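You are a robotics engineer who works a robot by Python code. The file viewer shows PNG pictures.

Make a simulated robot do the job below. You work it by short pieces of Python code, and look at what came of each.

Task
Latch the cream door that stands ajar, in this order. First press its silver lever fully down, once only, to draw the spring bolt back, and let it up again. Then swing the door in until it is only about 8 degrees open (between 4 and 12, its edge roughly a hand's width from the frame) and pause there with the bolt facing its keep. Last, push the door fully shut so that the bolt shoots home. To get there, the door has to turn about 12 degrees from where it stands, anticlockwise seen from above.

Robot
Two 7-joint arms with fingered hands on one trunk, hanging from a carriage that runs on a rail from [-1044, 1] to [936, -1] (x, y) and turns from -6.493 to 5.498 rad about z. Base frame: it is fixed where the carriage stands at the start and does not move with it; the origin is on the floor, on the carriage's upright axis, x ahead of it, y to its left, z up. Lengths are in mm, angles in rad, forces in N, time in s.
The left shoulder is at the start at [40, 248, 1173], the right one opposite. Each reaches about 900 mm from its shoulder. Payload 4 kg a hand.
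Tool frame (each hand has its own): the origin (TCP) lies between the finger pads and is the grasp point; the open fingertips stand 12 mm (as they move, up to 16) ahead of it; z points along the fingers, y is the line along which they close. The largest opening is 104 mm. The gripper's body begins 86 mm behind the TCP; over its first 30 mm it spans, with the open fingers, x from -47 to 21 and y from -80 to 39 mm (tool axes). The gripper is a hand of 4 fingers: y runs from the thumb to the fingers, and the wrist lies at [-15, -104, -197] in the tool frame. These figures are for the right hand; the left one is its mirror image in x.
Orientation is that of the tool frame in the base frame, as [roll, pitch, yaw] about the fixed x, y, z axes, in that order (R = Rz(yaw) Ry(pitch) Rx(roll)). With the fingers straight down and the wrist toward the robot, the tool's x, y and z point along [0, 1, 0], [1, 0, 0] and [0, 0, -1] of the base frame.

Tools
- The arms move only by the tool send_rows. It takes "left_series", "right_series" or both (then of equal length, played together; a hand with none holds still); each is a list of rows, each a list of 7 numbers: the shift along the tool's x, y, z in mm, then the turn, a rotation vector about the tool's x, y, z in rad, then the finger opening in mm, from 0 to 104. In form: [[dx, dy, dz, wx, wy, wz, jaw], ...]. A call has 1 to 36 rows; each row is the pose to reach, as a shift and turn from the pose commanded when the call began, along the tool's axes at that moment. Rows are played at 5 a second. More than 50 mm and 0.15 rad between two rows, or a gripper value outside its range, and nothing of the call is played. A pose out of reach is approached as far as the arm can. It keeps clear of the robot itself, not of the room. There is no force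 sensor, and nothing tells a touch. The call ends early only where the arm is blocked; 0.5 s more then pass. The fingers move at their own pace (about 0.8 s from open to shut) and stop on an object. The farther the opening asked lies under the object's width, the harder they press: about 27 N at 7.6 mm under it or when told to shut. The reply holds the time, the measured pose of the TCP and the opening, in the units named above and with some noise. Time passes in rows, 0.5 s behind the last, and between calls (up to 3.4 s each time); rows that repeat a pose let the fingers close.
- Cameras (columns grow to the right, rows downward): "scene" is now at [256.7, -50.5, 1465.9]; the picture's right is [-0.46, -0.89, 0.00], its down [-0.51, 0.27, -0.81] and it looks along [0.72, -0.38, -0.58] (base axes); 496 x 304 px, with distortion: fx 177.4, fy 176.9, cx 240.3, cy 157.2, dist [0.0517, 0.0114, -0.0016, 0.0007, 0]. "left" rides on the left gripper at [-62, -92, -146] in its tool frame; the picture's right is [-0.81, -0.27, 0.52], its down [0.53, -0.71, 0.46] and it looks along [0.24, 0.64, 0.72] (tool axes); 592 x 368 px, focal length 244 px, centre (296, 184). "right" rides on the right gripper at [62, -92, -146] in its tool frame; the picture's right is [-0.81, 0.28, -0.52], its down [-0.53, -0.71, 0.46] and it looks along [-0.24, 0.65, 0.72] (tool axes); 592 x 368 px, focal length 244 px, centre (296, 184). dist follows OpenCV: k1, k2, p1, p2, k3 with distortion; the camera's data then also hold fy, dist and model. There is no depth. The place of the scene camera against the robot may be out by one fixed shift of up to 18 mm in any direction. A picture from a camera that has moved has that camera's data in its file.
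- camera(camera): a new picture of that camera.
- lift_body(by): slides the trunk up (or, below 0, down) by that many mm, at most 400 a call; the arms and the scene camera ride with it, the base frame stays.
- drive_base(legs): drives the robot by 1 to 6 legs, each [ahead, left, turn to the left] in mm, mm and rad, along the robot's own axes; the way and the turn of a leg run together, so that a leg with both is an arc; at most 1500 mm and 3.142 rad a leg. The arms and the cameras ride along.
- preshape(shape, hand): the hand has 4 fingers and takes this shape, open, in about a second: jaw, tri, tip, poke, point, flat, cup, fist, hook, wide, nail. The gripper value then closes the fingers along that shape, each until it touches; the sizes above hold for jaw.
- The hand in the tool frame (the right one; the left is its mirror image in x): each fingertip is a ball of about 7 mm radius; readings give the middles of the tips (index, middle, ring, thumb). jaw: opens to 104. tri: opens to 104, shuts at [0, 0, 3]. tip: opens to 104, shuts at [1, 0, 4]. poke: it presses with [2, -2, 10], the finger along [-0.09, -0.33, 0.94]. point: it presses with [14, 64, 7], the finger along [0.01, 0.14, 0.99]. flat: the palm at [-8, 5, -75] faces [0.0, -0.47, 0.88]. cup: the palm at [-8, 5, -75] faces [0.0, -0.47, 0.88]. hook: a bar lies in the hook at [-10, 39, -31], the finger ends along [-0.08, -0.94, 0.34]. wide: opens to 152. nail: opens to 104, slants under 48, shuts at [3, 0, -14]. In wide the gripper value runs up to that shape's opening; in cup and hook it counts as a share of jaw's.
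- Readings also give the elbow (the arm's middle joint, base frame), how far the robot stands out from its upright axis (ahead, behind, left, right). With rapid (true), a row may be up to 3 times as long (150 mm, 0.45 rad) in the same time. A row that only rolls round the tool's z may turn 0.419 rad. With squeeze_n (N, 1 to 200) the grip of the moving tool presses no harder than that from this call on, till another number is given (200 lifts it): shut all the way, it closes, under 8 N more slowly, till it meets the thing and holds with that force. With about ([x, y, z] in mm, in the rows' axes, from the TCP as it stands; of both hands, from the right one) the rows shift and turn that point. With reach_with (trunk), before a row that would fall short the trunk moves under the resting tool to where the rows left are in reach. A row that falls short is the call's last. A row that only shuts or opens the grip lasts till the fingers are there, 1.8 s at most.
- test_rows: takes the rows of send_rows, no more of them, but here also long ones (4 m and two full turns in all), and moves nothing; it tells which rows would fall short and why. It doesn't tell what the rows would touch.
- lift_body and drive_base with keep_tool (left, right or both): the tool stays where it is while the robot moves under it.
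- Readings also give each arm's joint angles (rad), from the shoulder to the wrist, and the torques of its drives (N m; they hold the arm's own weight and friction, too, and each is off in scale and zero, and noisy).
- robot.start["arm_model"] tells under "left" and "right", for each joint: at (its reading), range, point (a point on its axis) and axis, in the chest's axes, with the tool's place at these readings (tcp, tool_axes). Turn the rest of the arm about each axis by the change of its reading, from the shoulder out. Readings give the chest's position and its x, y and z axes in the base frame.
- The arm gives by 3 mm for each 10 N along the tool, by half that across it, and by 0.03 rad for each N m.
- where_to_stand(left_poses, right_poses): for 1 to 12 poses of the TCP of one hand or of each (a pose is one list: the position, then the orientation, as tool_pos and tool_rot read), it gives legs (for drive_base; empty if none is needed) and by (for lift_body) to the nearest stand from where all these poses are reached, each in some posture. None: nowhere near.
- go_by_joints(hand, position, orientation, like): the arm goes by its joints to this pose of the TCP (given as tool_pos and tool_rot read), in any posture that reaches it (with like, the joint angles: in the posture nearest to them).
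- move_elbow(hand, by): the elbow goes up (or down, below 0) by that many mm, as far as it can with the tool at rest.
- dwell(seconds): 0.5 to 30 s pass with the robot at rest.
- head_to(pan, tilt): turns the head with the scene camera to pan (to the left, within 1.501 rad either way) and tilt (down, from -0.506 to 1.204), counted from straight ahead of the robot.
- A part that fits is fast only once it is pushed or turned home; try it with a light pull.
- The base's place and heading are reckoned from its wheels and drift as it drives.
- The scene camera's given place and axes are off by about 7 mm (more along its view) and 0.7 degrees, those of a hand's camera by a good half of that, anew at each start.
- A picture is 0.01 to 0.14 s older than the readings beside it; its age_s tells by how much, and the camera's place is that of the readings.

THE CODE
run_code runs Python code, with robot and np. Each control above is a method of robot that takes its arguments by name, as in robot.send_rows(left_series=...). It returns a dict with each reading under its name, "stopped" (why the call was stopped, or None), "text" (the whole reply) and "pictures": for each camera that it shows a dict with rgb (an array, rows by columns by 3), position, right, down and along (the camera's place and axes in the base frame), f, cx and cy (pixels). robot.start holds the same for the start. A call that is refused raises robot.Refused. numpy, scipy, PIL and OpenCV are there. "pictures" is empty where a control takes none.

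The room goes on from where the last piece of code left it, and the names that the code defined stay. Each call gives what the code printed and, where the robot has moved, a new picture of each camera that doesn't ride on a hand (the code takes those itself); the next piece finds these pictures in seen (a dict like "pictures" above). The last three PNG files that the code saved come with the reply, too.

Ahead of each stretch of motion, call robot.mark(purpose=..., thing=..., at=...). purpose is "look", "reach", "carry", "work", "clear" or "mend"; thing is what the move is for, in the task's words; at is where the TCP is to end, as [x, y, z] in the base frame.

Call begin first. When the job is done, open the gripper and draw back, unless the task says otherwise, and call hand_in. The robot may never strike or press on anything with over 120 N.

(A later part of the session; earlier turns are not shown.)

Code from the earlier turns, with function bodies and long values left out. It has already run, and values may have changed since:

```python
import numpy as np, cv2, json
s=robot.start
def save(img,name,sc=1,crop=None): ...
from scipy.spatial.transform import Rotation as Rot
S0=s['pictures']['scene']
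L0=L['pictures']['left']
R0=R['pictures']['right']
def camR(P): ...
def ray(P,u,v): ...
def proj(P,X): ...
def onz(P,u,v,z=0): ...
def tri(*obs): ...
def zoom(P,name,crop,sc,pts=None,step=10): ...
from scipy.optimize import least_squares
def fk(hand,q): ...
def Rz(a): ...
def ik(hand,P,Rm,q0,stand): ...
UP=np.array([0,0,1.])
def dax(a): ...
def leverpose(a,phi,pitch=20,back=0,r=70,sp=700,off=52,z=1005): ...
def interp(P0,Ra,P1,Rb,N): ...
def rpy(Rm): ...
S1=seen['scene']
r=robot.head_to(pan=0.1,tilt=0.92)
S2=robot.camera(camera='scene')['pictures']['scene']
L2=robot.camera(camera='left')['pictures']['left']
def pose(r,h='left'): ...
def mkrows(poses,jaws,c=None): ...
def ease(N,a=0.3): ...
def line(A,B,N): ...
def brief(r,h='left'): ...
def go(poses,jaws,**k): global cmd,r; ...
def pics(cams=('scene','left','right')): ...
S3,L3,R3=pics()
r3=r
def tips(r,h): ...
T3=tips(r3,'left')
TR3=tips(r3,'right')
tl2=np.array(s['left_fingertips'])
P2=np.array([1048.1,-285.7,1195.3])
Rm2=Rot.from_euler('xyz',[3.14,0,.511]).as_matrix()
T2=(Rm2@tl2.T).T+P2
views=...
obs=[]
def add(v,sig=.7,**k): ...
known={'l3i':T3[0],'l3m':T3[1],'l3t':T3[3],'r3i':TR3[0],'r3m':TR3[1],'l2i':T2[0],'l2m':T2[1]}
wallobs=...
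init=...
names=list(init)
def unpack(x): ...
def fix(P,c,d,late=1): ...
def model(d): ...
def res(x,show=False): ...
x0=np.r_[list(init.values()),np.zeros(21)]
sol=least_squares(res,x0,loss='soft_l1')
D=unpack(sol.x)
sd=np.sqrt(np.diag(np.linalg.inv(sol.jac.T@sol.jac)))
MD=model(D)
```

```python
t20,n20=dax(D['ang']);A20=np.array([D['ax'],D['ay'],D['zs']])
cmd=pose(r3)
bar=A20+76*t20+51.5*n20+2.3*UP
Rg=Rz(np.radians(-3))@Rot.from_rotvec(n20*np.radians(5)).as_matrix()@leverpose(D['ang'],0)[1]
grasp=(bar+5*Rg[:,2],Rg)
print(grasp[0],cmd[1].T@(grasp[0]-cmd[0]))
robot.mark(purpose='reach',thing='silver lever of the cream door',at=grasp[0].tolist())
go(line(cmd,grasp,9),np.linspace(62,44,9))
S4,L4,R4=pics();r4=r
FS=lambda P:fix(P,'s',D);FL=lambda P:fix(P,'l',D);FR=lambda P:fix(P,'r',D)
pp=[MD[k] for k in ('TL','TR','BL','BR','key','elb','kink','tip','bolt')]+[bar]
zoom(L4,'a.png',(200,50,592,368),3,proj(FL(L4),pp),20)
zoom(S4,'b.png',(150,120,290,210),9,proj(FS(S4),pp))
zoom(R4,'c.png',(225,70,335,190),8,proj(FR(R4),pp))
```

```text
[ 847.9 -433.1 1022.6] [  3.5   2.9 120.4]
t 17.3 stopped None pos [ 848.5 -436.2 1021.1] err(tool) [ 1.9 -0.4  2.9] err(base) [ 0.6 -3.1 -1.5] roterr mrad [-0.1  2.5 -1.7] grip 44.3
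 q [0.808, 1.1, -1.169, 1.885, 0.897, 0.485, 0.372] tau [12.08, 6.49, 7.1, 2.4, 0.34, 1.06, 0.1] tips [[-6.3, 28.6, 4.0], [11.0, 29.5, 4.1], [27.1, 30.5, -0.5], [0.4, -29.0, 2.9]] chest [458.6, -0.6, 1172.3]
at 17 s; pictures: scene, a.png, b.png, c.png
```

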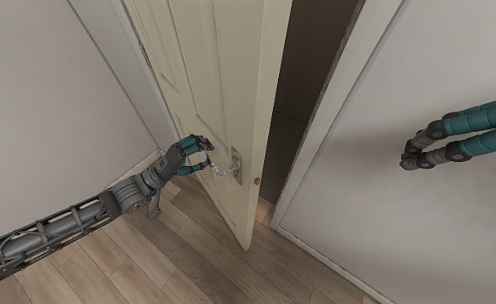

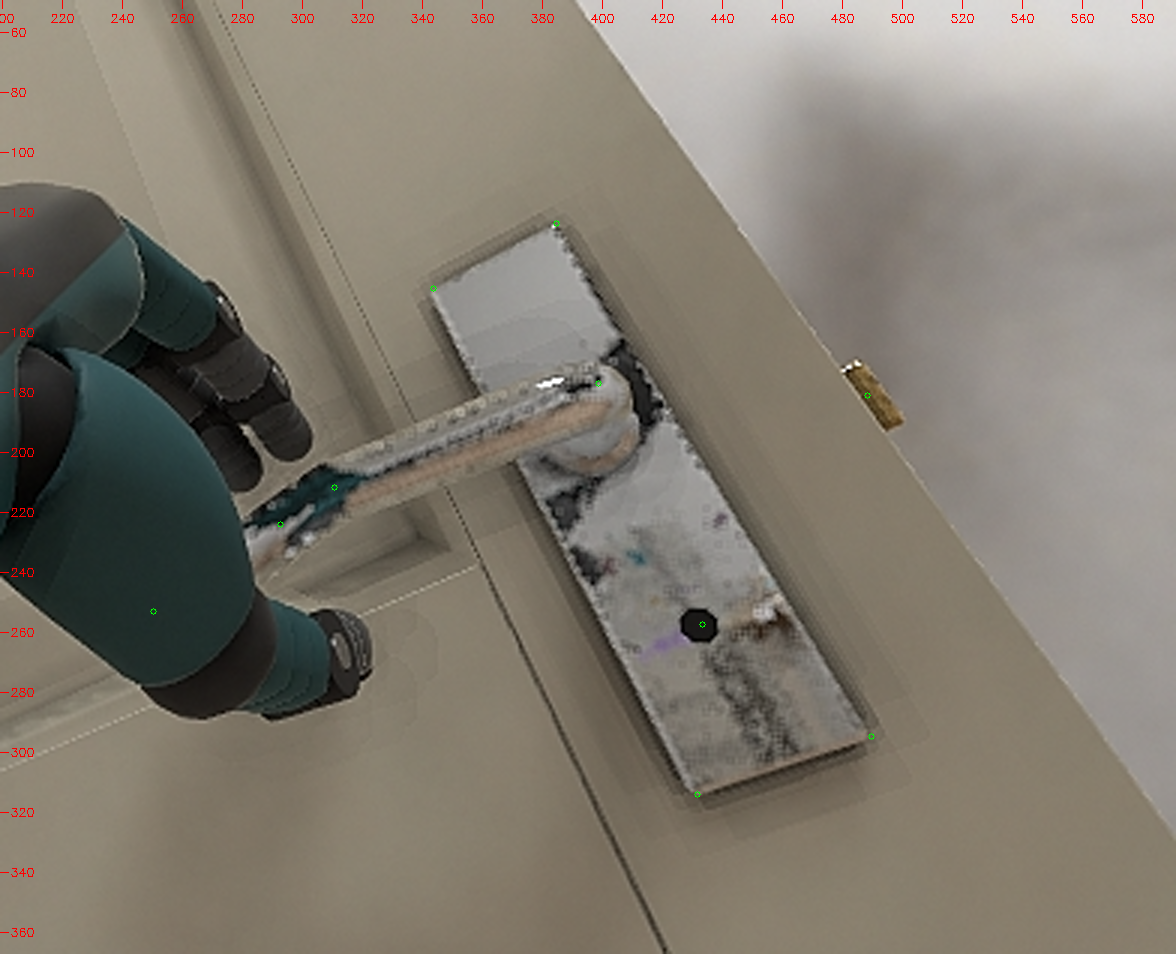

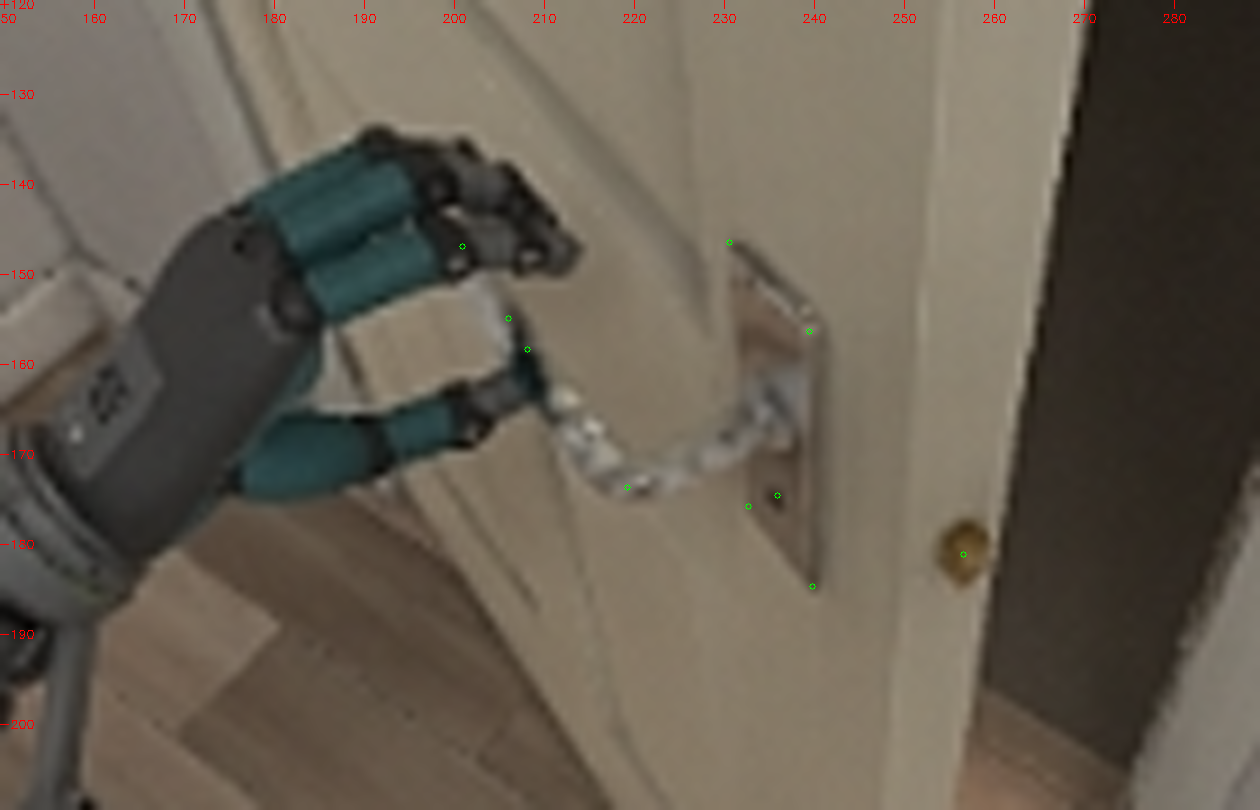

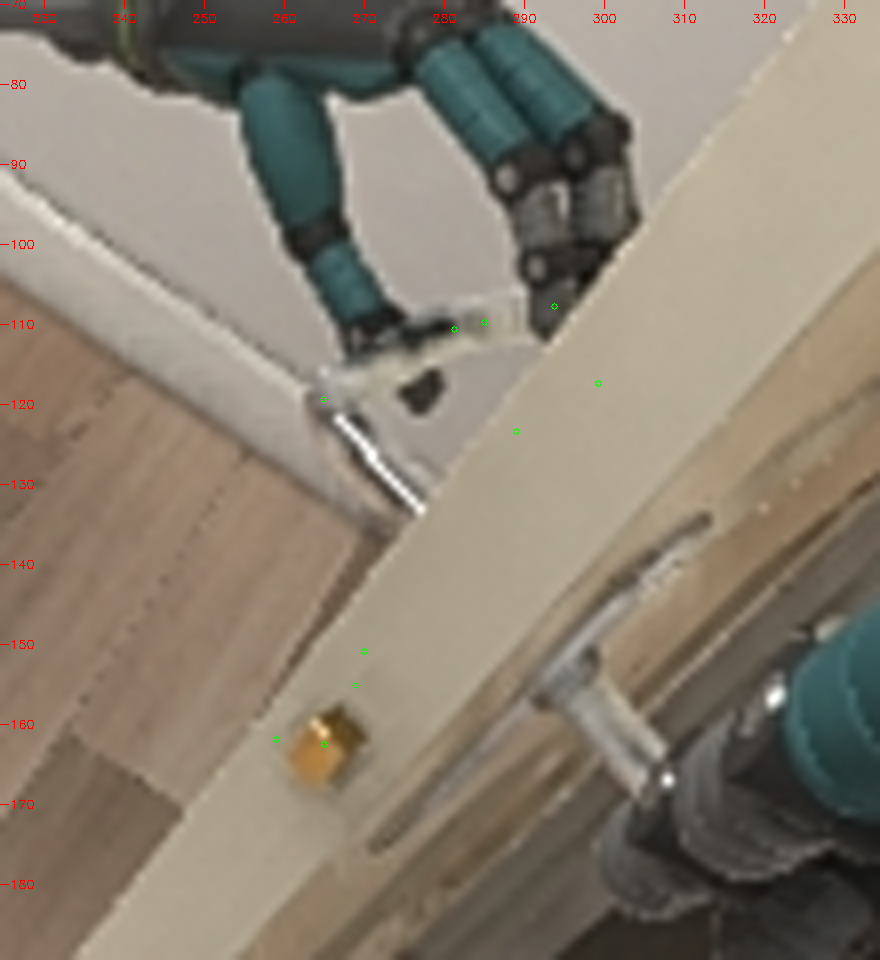

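```python
cmd=(cmd[0]+np.array([1.0,-2.5,-1.5]),cmd[1])
go([cmd],0)
S5,L5,R5=pics();r5=r
zoom(L5,'a.png',(200,50,592,368),3,proj(FL(L5),pp),20)
zoom(S5,'b.png',(150,120,290,210),7,proj(FS(S5),pp))
zoom(R5,'c.png',(225,70,335,190),6,proj(FR(R5),pp))
```

```text
t 20.2 stopped None pos [ 847.4 -434.4 1019.1] err(tool) [-1.7 -2.2  0.2] err(base) [-1.5  1.2 -2. ] roterr mrad [-1.1  1.9 -3.6] grip 1.0
 q [0.803, 1.096, -1.169, 1.883, 0.899, 0.487, 0.368] tau [16.76, 5.52, 11.61, 2.69, 0.76, 2.68, 0.15] tips [[-5.4, -0.2, 3.1], [11.5, -4.1, 0.4], [26.7, 6.2, -2.0], [0.4, -8.3, -0.5]] chest [458.1, -0.2, 1172.2]
at 20 s; pictures: scene, a.png, b.png, c.png
```

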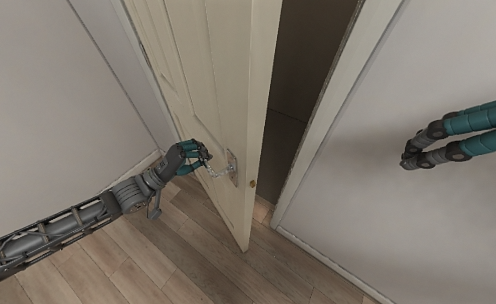

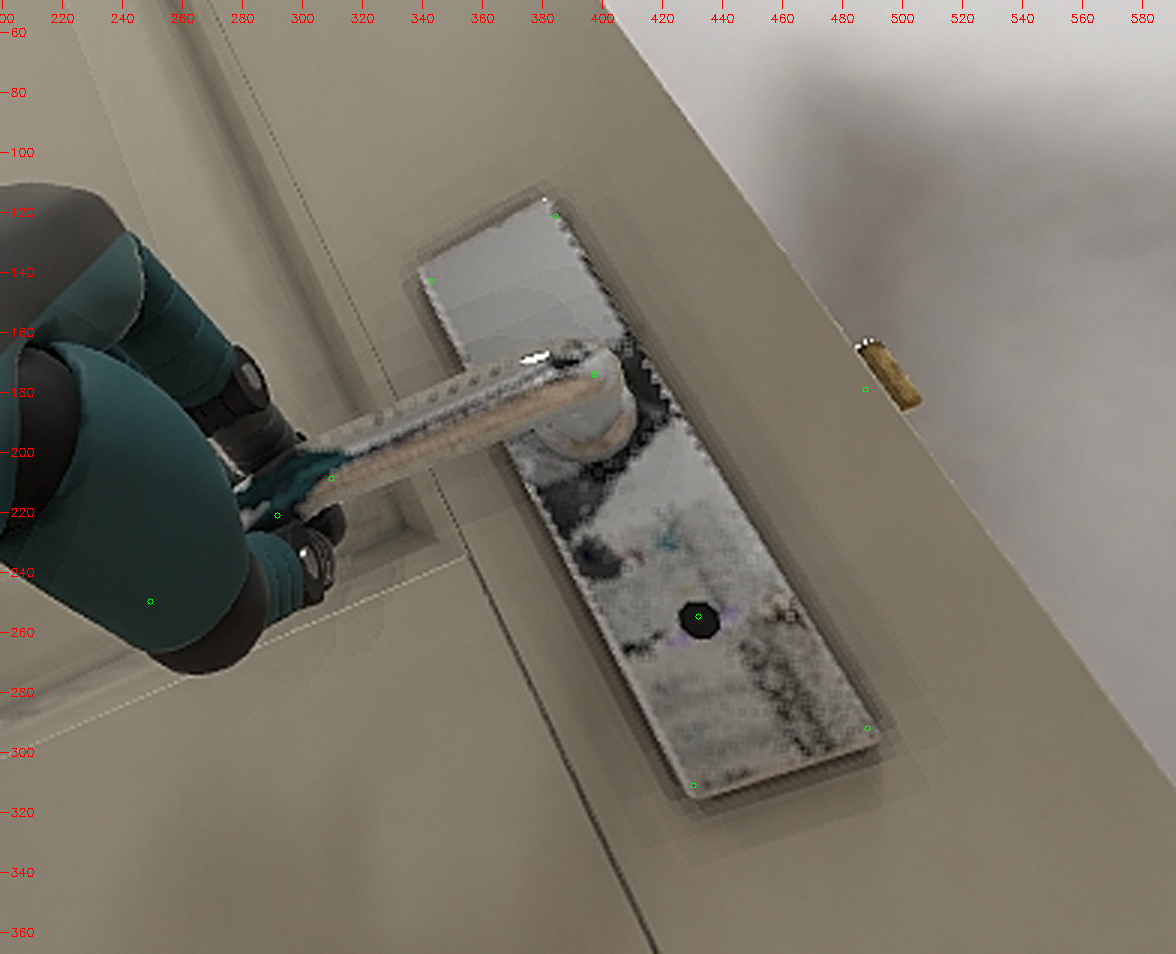

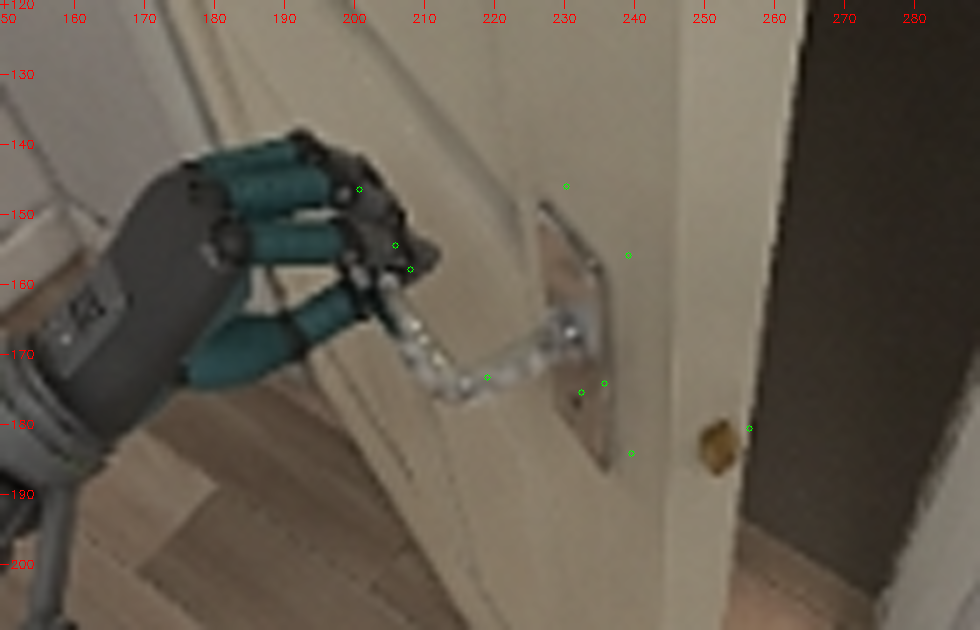

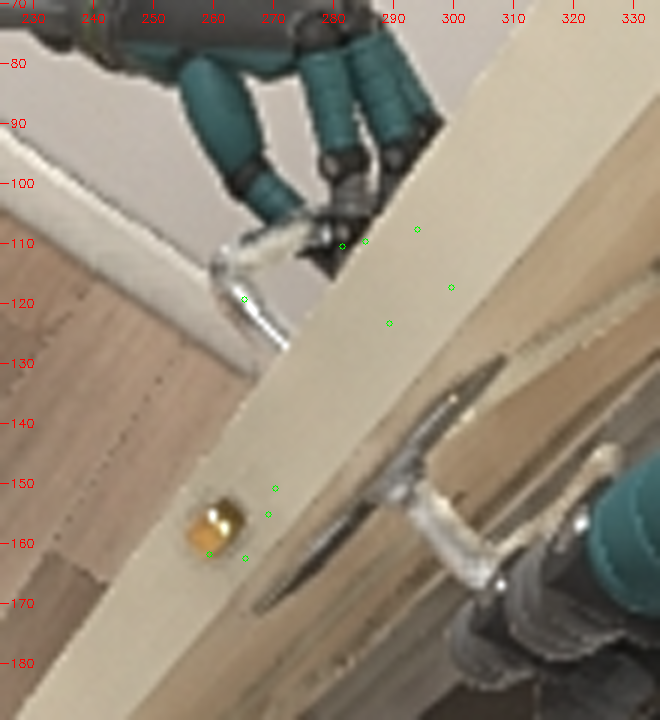

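```python
H=np.array([1431.,-697,0]);a0=D['ang']
def dm(X,a): return H+(np.atleast_2d(X)-H)@Rz(np.radians(a0-a)).T
def fitdoor(P,ob):
    f=lambda x:np.concatenate([proj(P,dm(MD[k],x[0])+x[1]*dax(x[0])[0]+x[2]*UP)[0]-np.array(v) for k,v in ob.items()])
    o=least_squares(f,[20,0,0]);return o.x,np.abs(o.fun).max()
np.set_printoptions(precision=2)
c=lambda x,y:(200+x/3-.5,50+y/3-.5)
print(fitdoor(FL(L4),dict(TL=c(432,290),TR=c(555,224),BR=c(871,738),BL=c(694,796),key=c(699,625))))
f5=fitdoor(FL(L5),dict(TL=c(417,269),TR=c(546,197),BR=c(880,741),BL=c(693,799),key=c(699,620)));print(f5)
a5=f5[0][0]
P5,Rm5=pose(r5)
print('bar in tool',Rm5.T@(dm(bar,a5)[0]-P5))
print(r5['text'])
```

```text
(array([20.05,  0.54, -0.22]), np.float64(0.4730618624645331))
(array([21.04,  1.56,  0.51]), np.float64(0.42512703542269037))
bar in tool [  0.14  -1.01 -18.1 ]
t: 20.2
left_tool_pos: [847.4, -434.4, 1019.1]
left_tool_rot: [1.919, 0.09, -0.399]
left_grip_width: 1.0
left_shape: jaw
left_fingertips: [[-5.4, -0.2, 3.1], [11.5, -4.1, 0.4], [26.7, 6.2, -2.0], [0.4, -8.3, -0.5]]
left_joint angles: [0.803, 1.096, -1.169, 1.883, 0.899, 0.487, 0.368]
left_joint torques: [16.76, 5.52, 11.61, 2.69, 0.76, 2.68, 0.15]
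left_elbow: [1002.2, 104.4, 1064.3]
right_tool_pos: [430.5, -462.6, 1238.7]
right_tool_rot: [-3.141, 0.0, 1.562]
right_grip_width: 103.8
right_shape: jaw
right_fingertips: [[6.3, 58.3, 3.3], [-10.6, 59.0, 3.7], [-28.7, 59.0, -0.5], [0.6, -59.5, 2.4]]
right_joint angles: [-0.129, 1.976, 0.714, 1.991, 2.419, -1.267, -0.358]
right_joint torques: [6.58, 9.41, 6.64, -3.62, 0.36, 0.53, 0.02]
right_elbow: [29.4, -335.9, 1316.4]
left joints allow a turn about the tool's z of: [4.538, -0.349]
trunk travel left (down, up): [-375.0, 388.0]
robot x, y, heading: [460.7, 1.3, -1.058]
stands out: [604.0, 94.0, 600.0, 619.0]
chest position: [458.1, -0.2, 1172.2]
chest axes: [[0.4893, -0.8721, -0.0006], [0.8721, 0.4893, -0.0003], [0.0005, -0.0004, 1.0]]
head pan, tilt: [0.098, 0.92]
at 20 s; pictures: none, as the robot has not moved
```

```python
hold=(cmd[0].copy(),cmd[1].copy())
t5,n5=dax(a5);A5=dm(A20,a5)[0]+0.7*t5
def pressed(phi):
    Q=Rot.from_rotvec(n5*np.radians(phi)).as_matrix();return A5+Q@(hold[0]-A5),Q@hold[1]
ps=[pressed(p) for p in np.arange(4,61,4)]
print(robot.test_rows(left_series=mkrows(ps,0))['text'])
q=np.array(r['left_joint angles'])
for a,b in ps:
    q,e,pts=ik('left',a,b,q,(458.5,-1.058,1172.5));print(a,q,round(e,1),pts[3].round())
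```

```text
every row is in reach
left fingertips at the last pose, as now bent (base frame): [[809.0, -422.0, 961.0], [814.0, -420.0, 944.0], [828.0, -428.0, 934.0], [807.0, -416.0, 952.0]]
[ 848.68 -435.51 1015.79] [ 0.8   1.09 -1.17  1.87  0.92  0.49  0.4 ] 0.0 [ 999.  104. 1058.]
[ 848.11 -435.29 1010.52] [ 0.78  1.08 -1.17  1.87  0.96  0.49  0.42] 0.0 [ 998.  104. 1055.]
[ 847.19 -434.94 1005.31] [ 0.76  1.07 -1.16  1.87  1.    0.49  0.44] 0.0 [ 996.  105. 1051.]
[ 845.93 -434.46 1000.18] [ 0.74  1.07 -1.16  1.87  1.04  0.49  0.45] 0.0 [ 995.  105. 1048.]
[ 844.35 -433.85  995.15] [ 0.73  1.06 -1.15  1.87  1.08  0.49  0.47] 0.0 [ 994.  106. 1044.]
[ 842.44 -433.11  990.26] [ 0.71  1.06 -1.15  1.88  1.12  0.48  0.48] 0.0 [ 992.  106. 1041.]
[ 840.22 -432.26  985.52] [ 0.69  1.05 -1.14  1.88  1.17  0.48  0.5 ] 0.0 [ 990.  107. 1037.]
[ 837.69 -431.29  980.96] [ 0.67  1.05 -1.14  1.89  1.21  0.48  0.51] 0.0 [ 989.  108. 1034.]
[ 834.87 -430.2   976.6 ] [ 0.65  1.04 -1.13  1.9   1.26  0.47  0.52] 0.0 [ 987.  109. 1030.]
[ 831.78 -429.01  972.46] [ 0.63  1.03 -1.12  1.9   1.31  0.47  0.52] 0.0 [ 985.  110. 1027.]
[ 828.42 -427.72  968.56] [ 0.61  1.03 -1.12  1.91  1.36  0.46  0.53] 0.0 [ 984.  111. 1024.]
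[ 824.82 -426.34  964.92] [ 0.59  1.02 -1.11  1.92  1.41  0.46  0.53] 0.0 [ 982.  112. 1021.]
[ 820.99 -424.86  961.56] [ 0.57  1.02 -1.11  1.93  1.46  0.45  0.53] 0.0 [ 980.  114. 1018.]
[ 816.95 -423.31  958.49] [ 0.56  1.02 -1.1   1.95  1.52  0.45  0.53] 0.0 [ 978.  115. 1015.]
[ 812.72 -421.68  955.73] [ 0.54  1.01 -1.1   1.96  1.58  0.44  0.53] 0.0 [ 977.  116. 1012.]
at 20 s; pictures: scene
```

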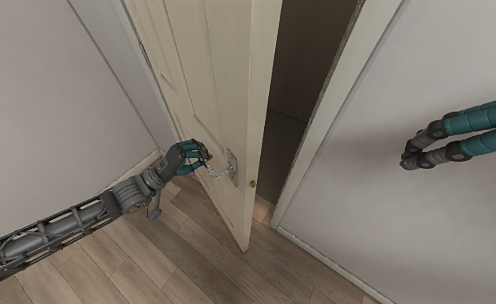

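```python
robot.mark(purpose='work',thing='press the silver lever fully down',at=pressed(42)[0].tolist())
go([pressed(28*k) for k in ease(8)],0)
S6,L6,R6=pics();r6=r
zoom(L6,'a.png',(200,50,592,368),3,proj(FL(L6),dm(pp,a5)),20)
zoom(S6,'b.png',(150,130,290,220),7,proj(FS(S6),dm(pp,a5)))
zoom(R6,'c.png',(215,70,335,190),7,proj(FR(R6),dm(pp,a5)))
```

```text
t 22.1 stopped None pos [ 842.8 -432.7  989.7] err(tool) [-0.14  4.43 -2.17] err(base) [ 2.58 -0.44  4.18] roterr mrad [-3.61  0.62  5.73] grip 0.0
 q [0.675, 1.054, -1.122, 1.89, 1.161, 0.475, 0.499] tau [9.53, 6.25, 4.03, 1.86, -0.08, 0.39, 0.03] tips [[-6.5, 1.8, 4.0], [10.7, -6.0, 0.7], [26.7, 6.2, -2.0], [-0.4, -6.0, -0.4]] chest [459.0, -0.8, 1172.3]
at 22 s; pictures: scene, a.png, b.png, c.png
```

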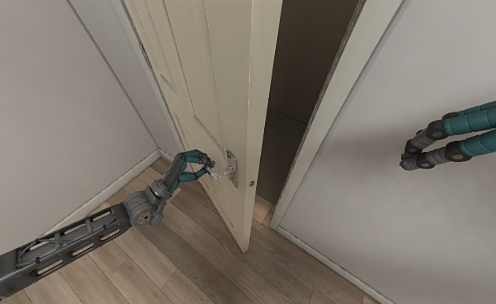

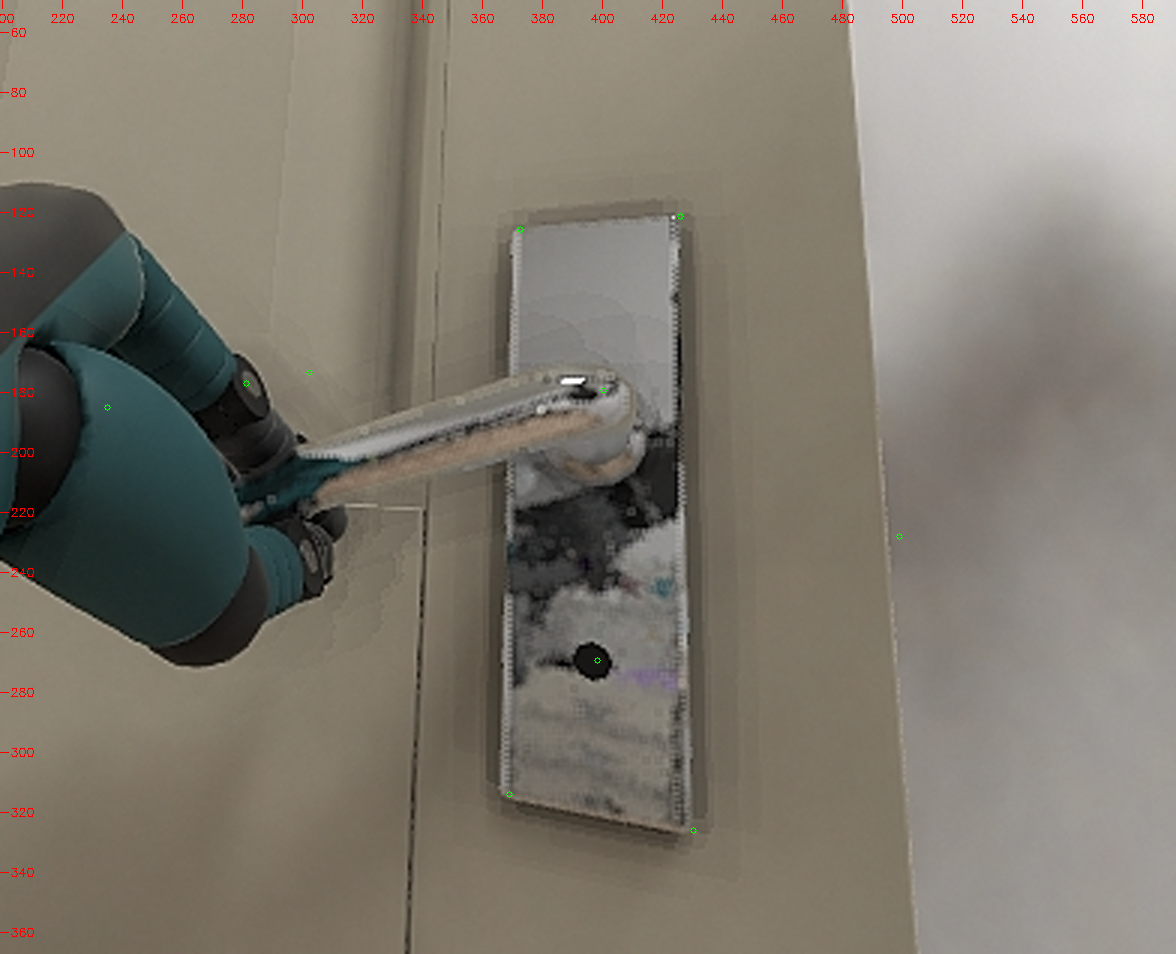

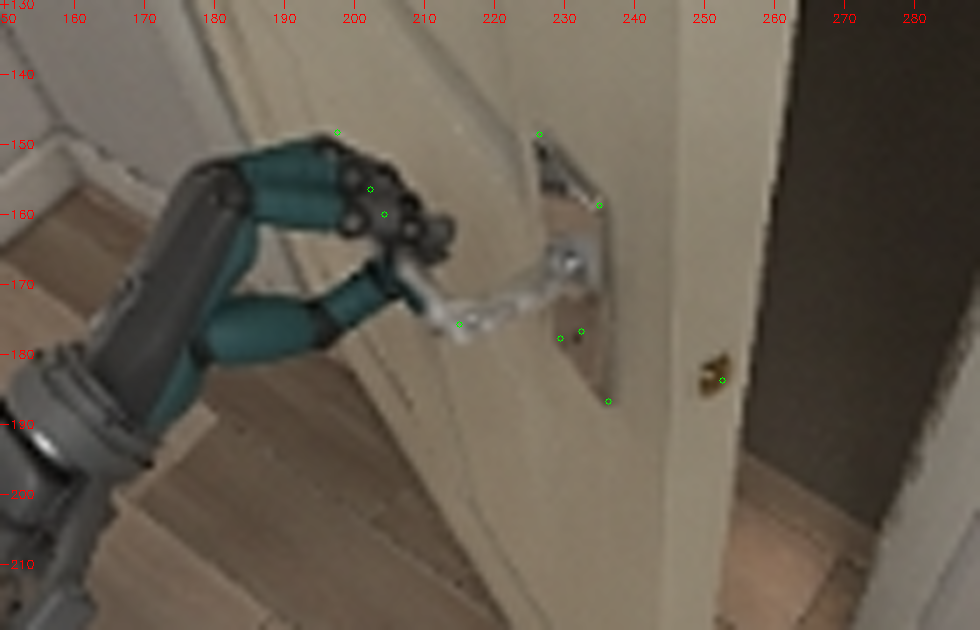

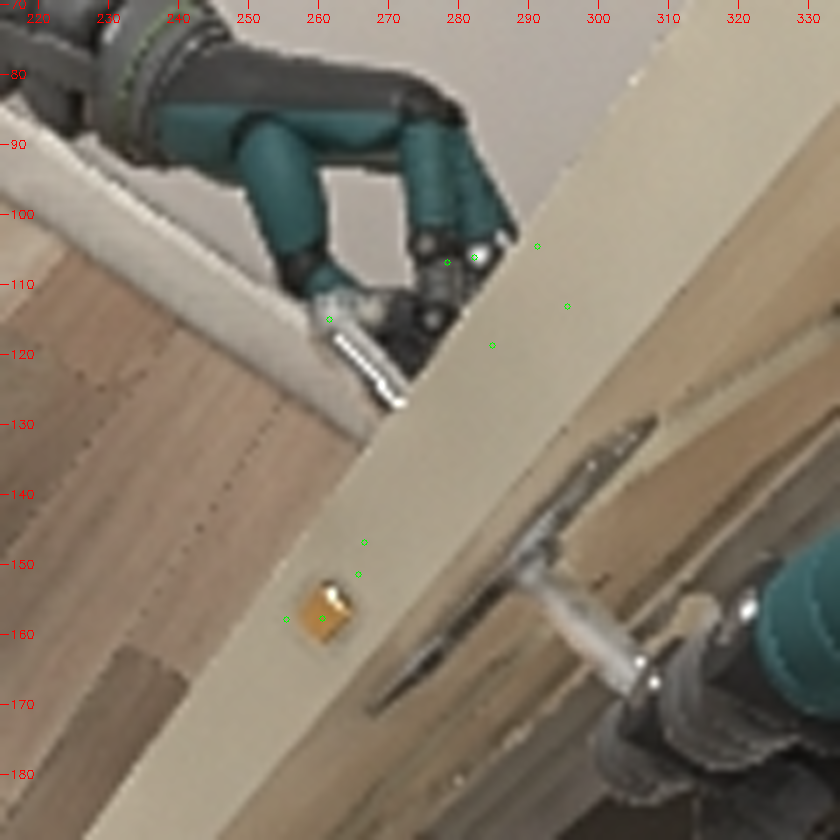

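```python
go([pressed(28+11*k) for k in ease(4)]+[pressed(39)],0)
S7,L7,R7=pics();r7=r
def levpts(a,phi):
    t,n=dax(a);A=dm(A20,a)[0];Q=Rot.from_rotvec(n*np.radians(phi)).as_matrix()
    return np.array([A+Q@(x-A) for x in dm([MD['elb'],MD['kink'],MD['tip']],a)])
zoom(L7,'a.png',(200,50,592,368),3,proj(FL(L7),np.r_[dm(pp[:6],a5),[levpts(a5,p)[1] for p in (20,25,30,35,40)]]),20)
zoom(S7,'b.png',(150,130,290,220),7)
zoom(R7,'c.png',(215,70,335,190),7)
```

```text
t 23.3 stopped None pos [ 835.1 -429.7  978.7] err(tool) [-1.86  4.99 -2.35] err(base) [ 2.52 -0.38  5.23] roterr mrad [-3.87  6.36  4.66] grip 0.0
 q [0.614, 1.04, -1.093, 1.911, 1.297, 0.454, 0.513] tau [8.88, 6.04, 3.72, 3.1, -0.2, 0.26, -0.03] tips [[-6.5, 1.8, 4.0], [10.7, -6.0, 0.7], [26.7, 6.2, -2.0], [-0.4, -6.0, -0.4]] chest [459.0, -1.0, 1172.3]
at 23 s; pictures: scene, a.png, b.png, c.png
```

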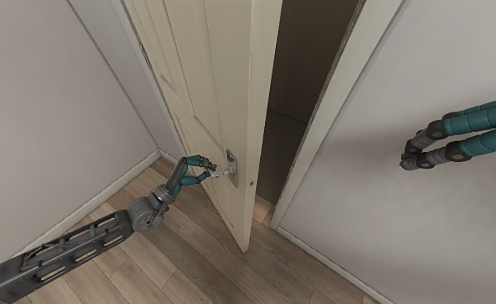

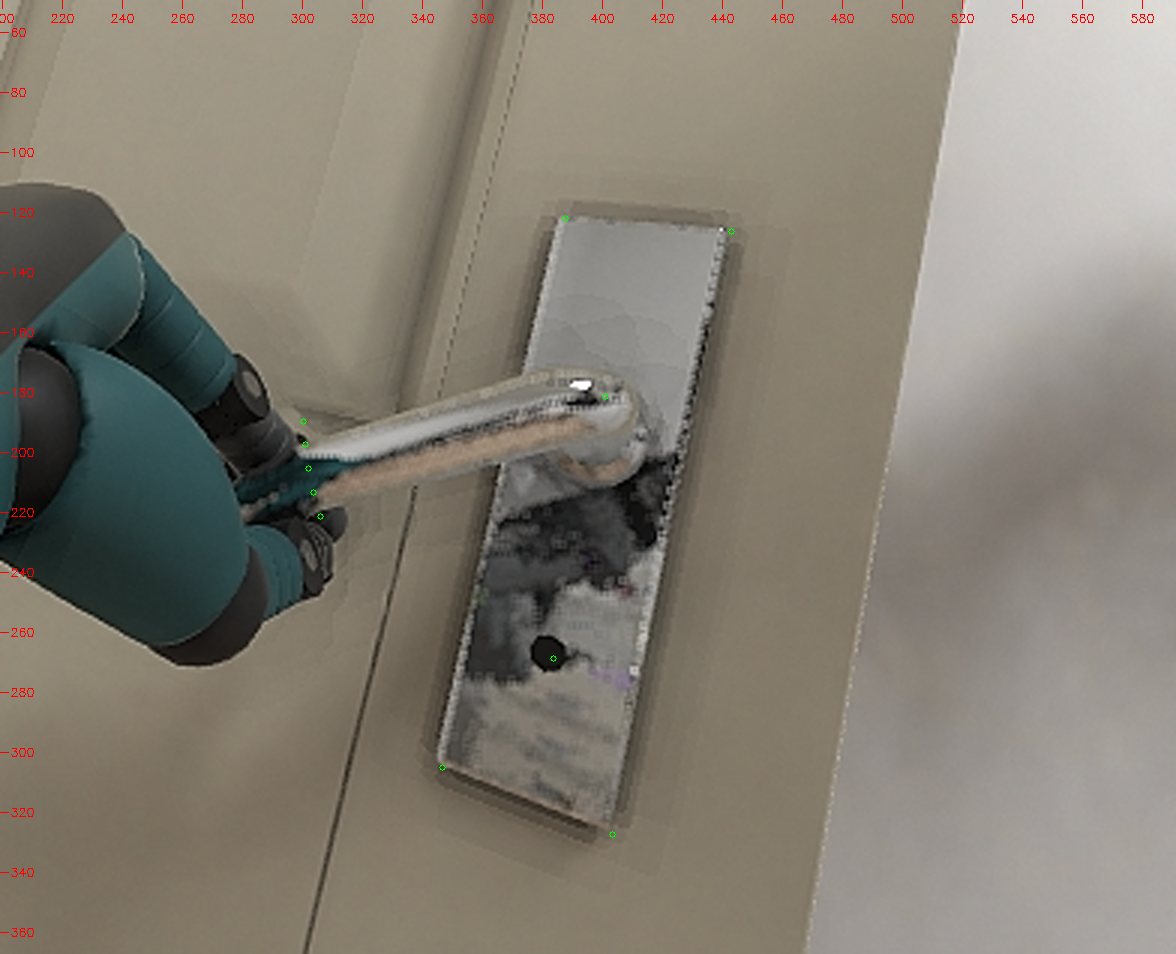

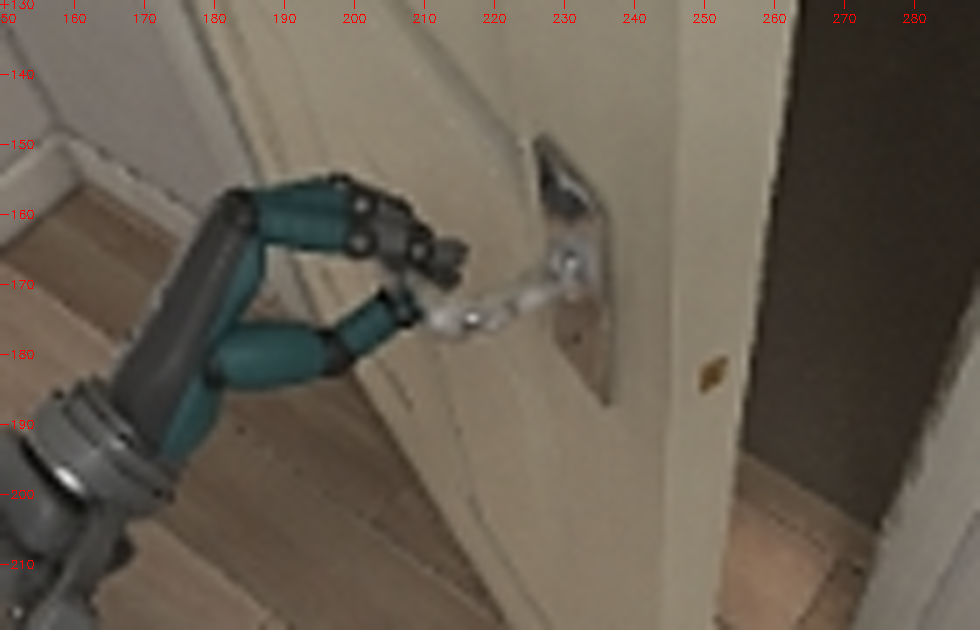

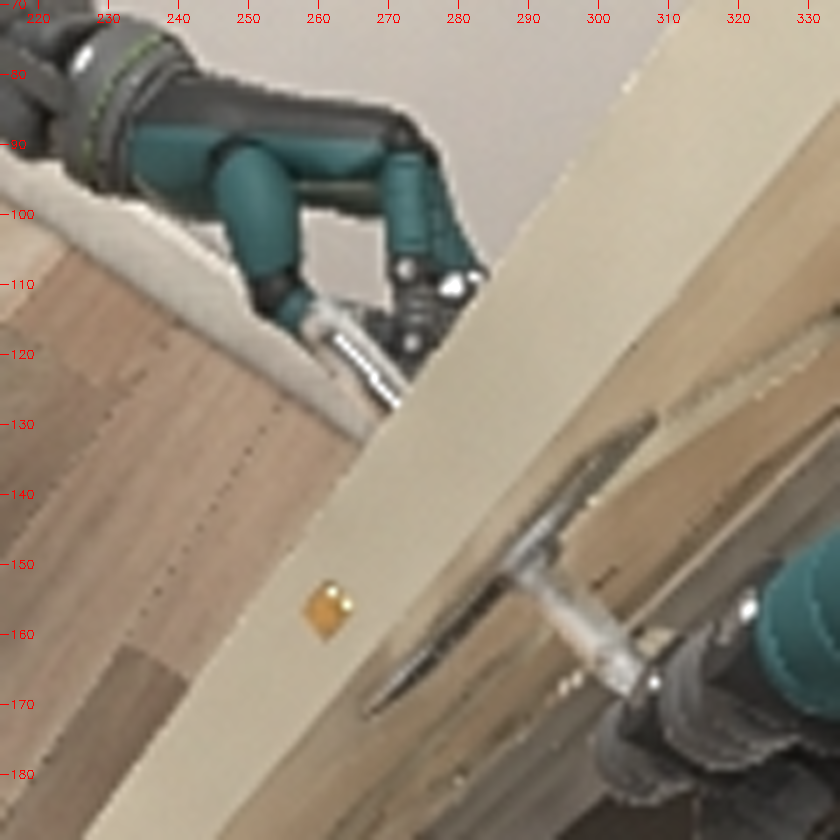

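```python
go([pressed(39+9*k) for k in ease(4)]+[pressed(48)],0)
S8,L8,R8=pics();r8=r
zoom(L8,'a.png',(200,50,592,368),3,proj(FL(L8),np.r_[dm(pp[:6],a5),[levpts(a5,p)[1] for p in (30,35,40,45,50)]]),20)
zoom(S8,'b.png',(150,130,290,220),7)
zoom(R8,'c.png',(215,70,335,190),7)
```

```text
t 24.6 stopped None pos [ 828.1 -427.4  970.9] err(tool) [-2.71  5.93 -2.27] err(base) [ 3.28 -1.06  5.98] roterr mrad [-8.16  4.04  7.41] grip 0.0
 q [0.593, 1.031, -1.103, 1.929, 1.419, 0.457, 0.524] tau [7.5, 4.86, 1.98, 4.02, -0.47, -0.3, -0.07] tips [[-6.5, 1.8, 4.0], [10.7, -5.3, 0.8], [26.7, 6.2, -2.0], [-0.4, -6.0, -0.4]] chest [458.9, 0.3, 1172.3]
at 25 s; pictures: scene, a.png, b.png, c.png
```

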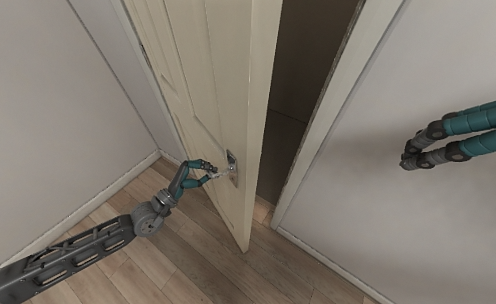

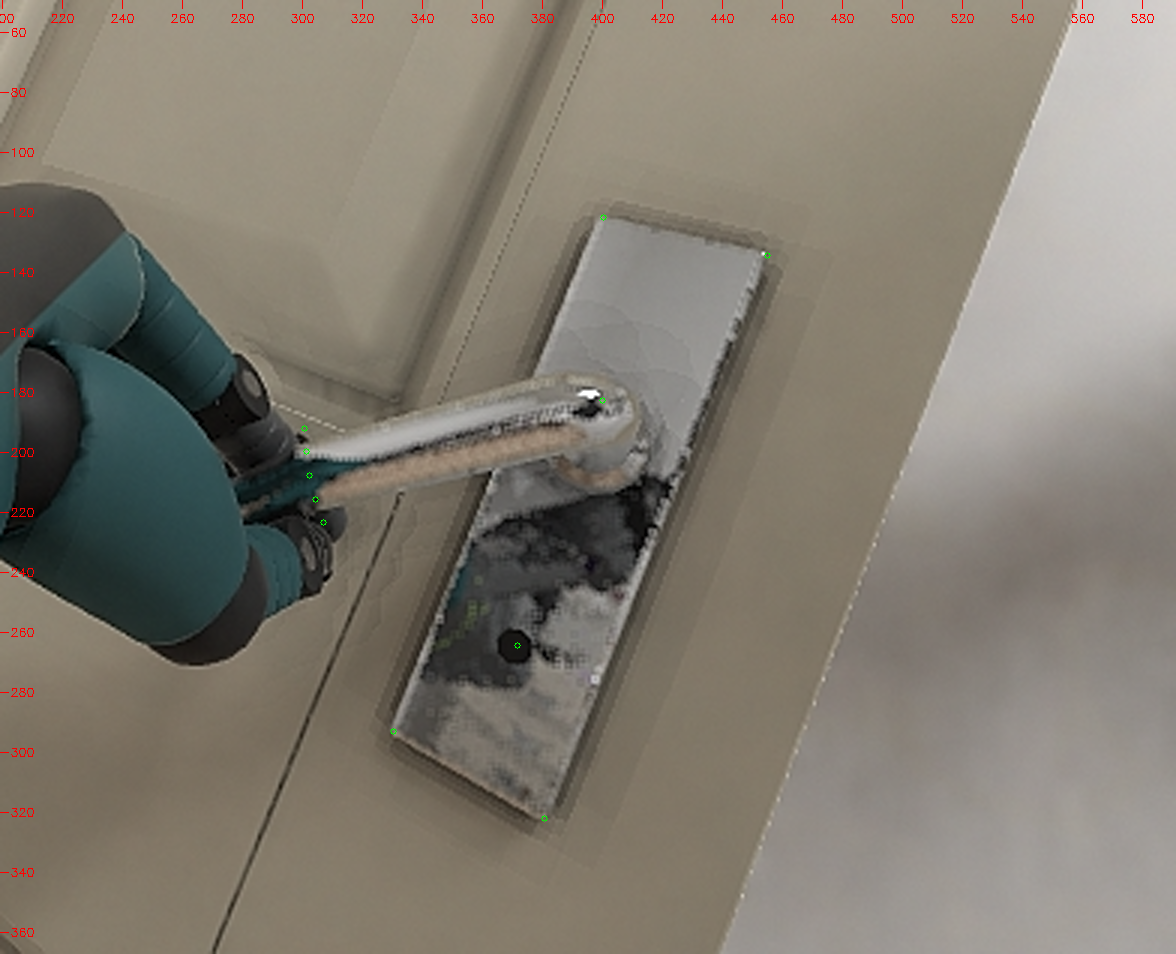

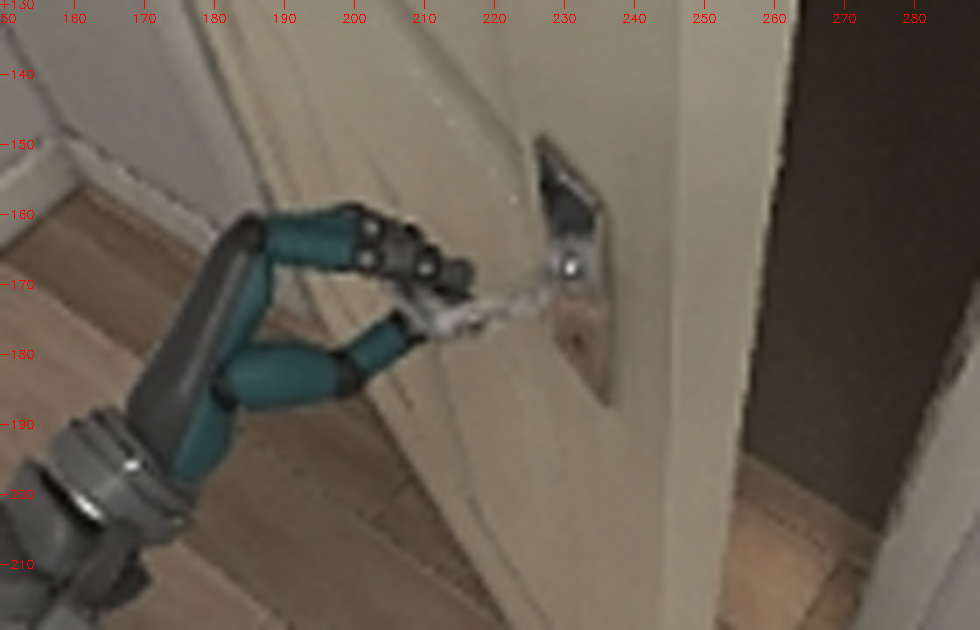

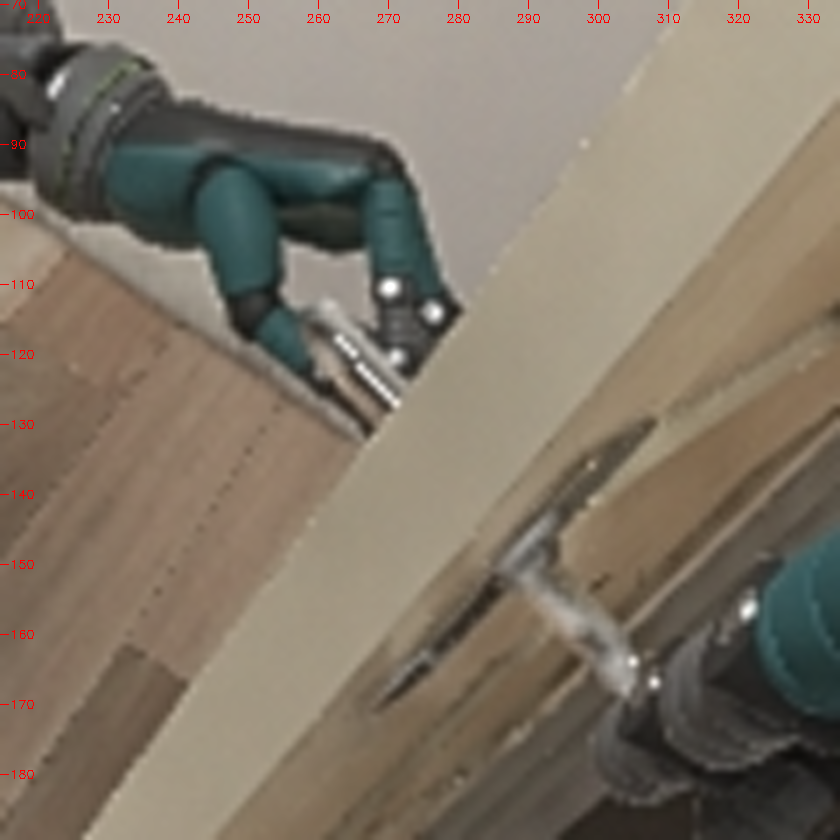

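```python
go([pressed(48+6*k) for k in ease(3)]+[pressed(54)],0)
S9,L9,R9=pics();r9=r
zoom(L9,'a.png',(200,50,592,368),3,proj(FL(L9),np.r_[dm(pp[:6],a5),[levpts(a5,p)[1] for p in (30,35,40,45,50)]]),20)
zoom(S9,'b.png',(150,130,290,220),7)
zoom(R9,'c.png',(215,70,335,190),7)
```

```text
t 25.6 stopped None pos [ 827.7 -426.5  970.6] err(tool) [-4.5  12.11 -5.22] err(base) [ 8.7  -2.41 10.61] roterr mrad [-8.68  3.57 11.25] grip 0.0
 q [0.569, 1.028, -1.086, 1.946, 1.499, 0.445, 0.531] tau [3.68, 4.19, -2.84, 5.36, -0.95, -2.1, -0.2] tips [[-6.5, 3.1, 4.6], [10.4, -4.5, 1.7], [26.7, 6.2, -2.0], [0.8, -3.9, -0.6]] chest [460.7, -1.4, 1173.1]
at 26 s; pictures: scene, a.png, b.png, c.png
```

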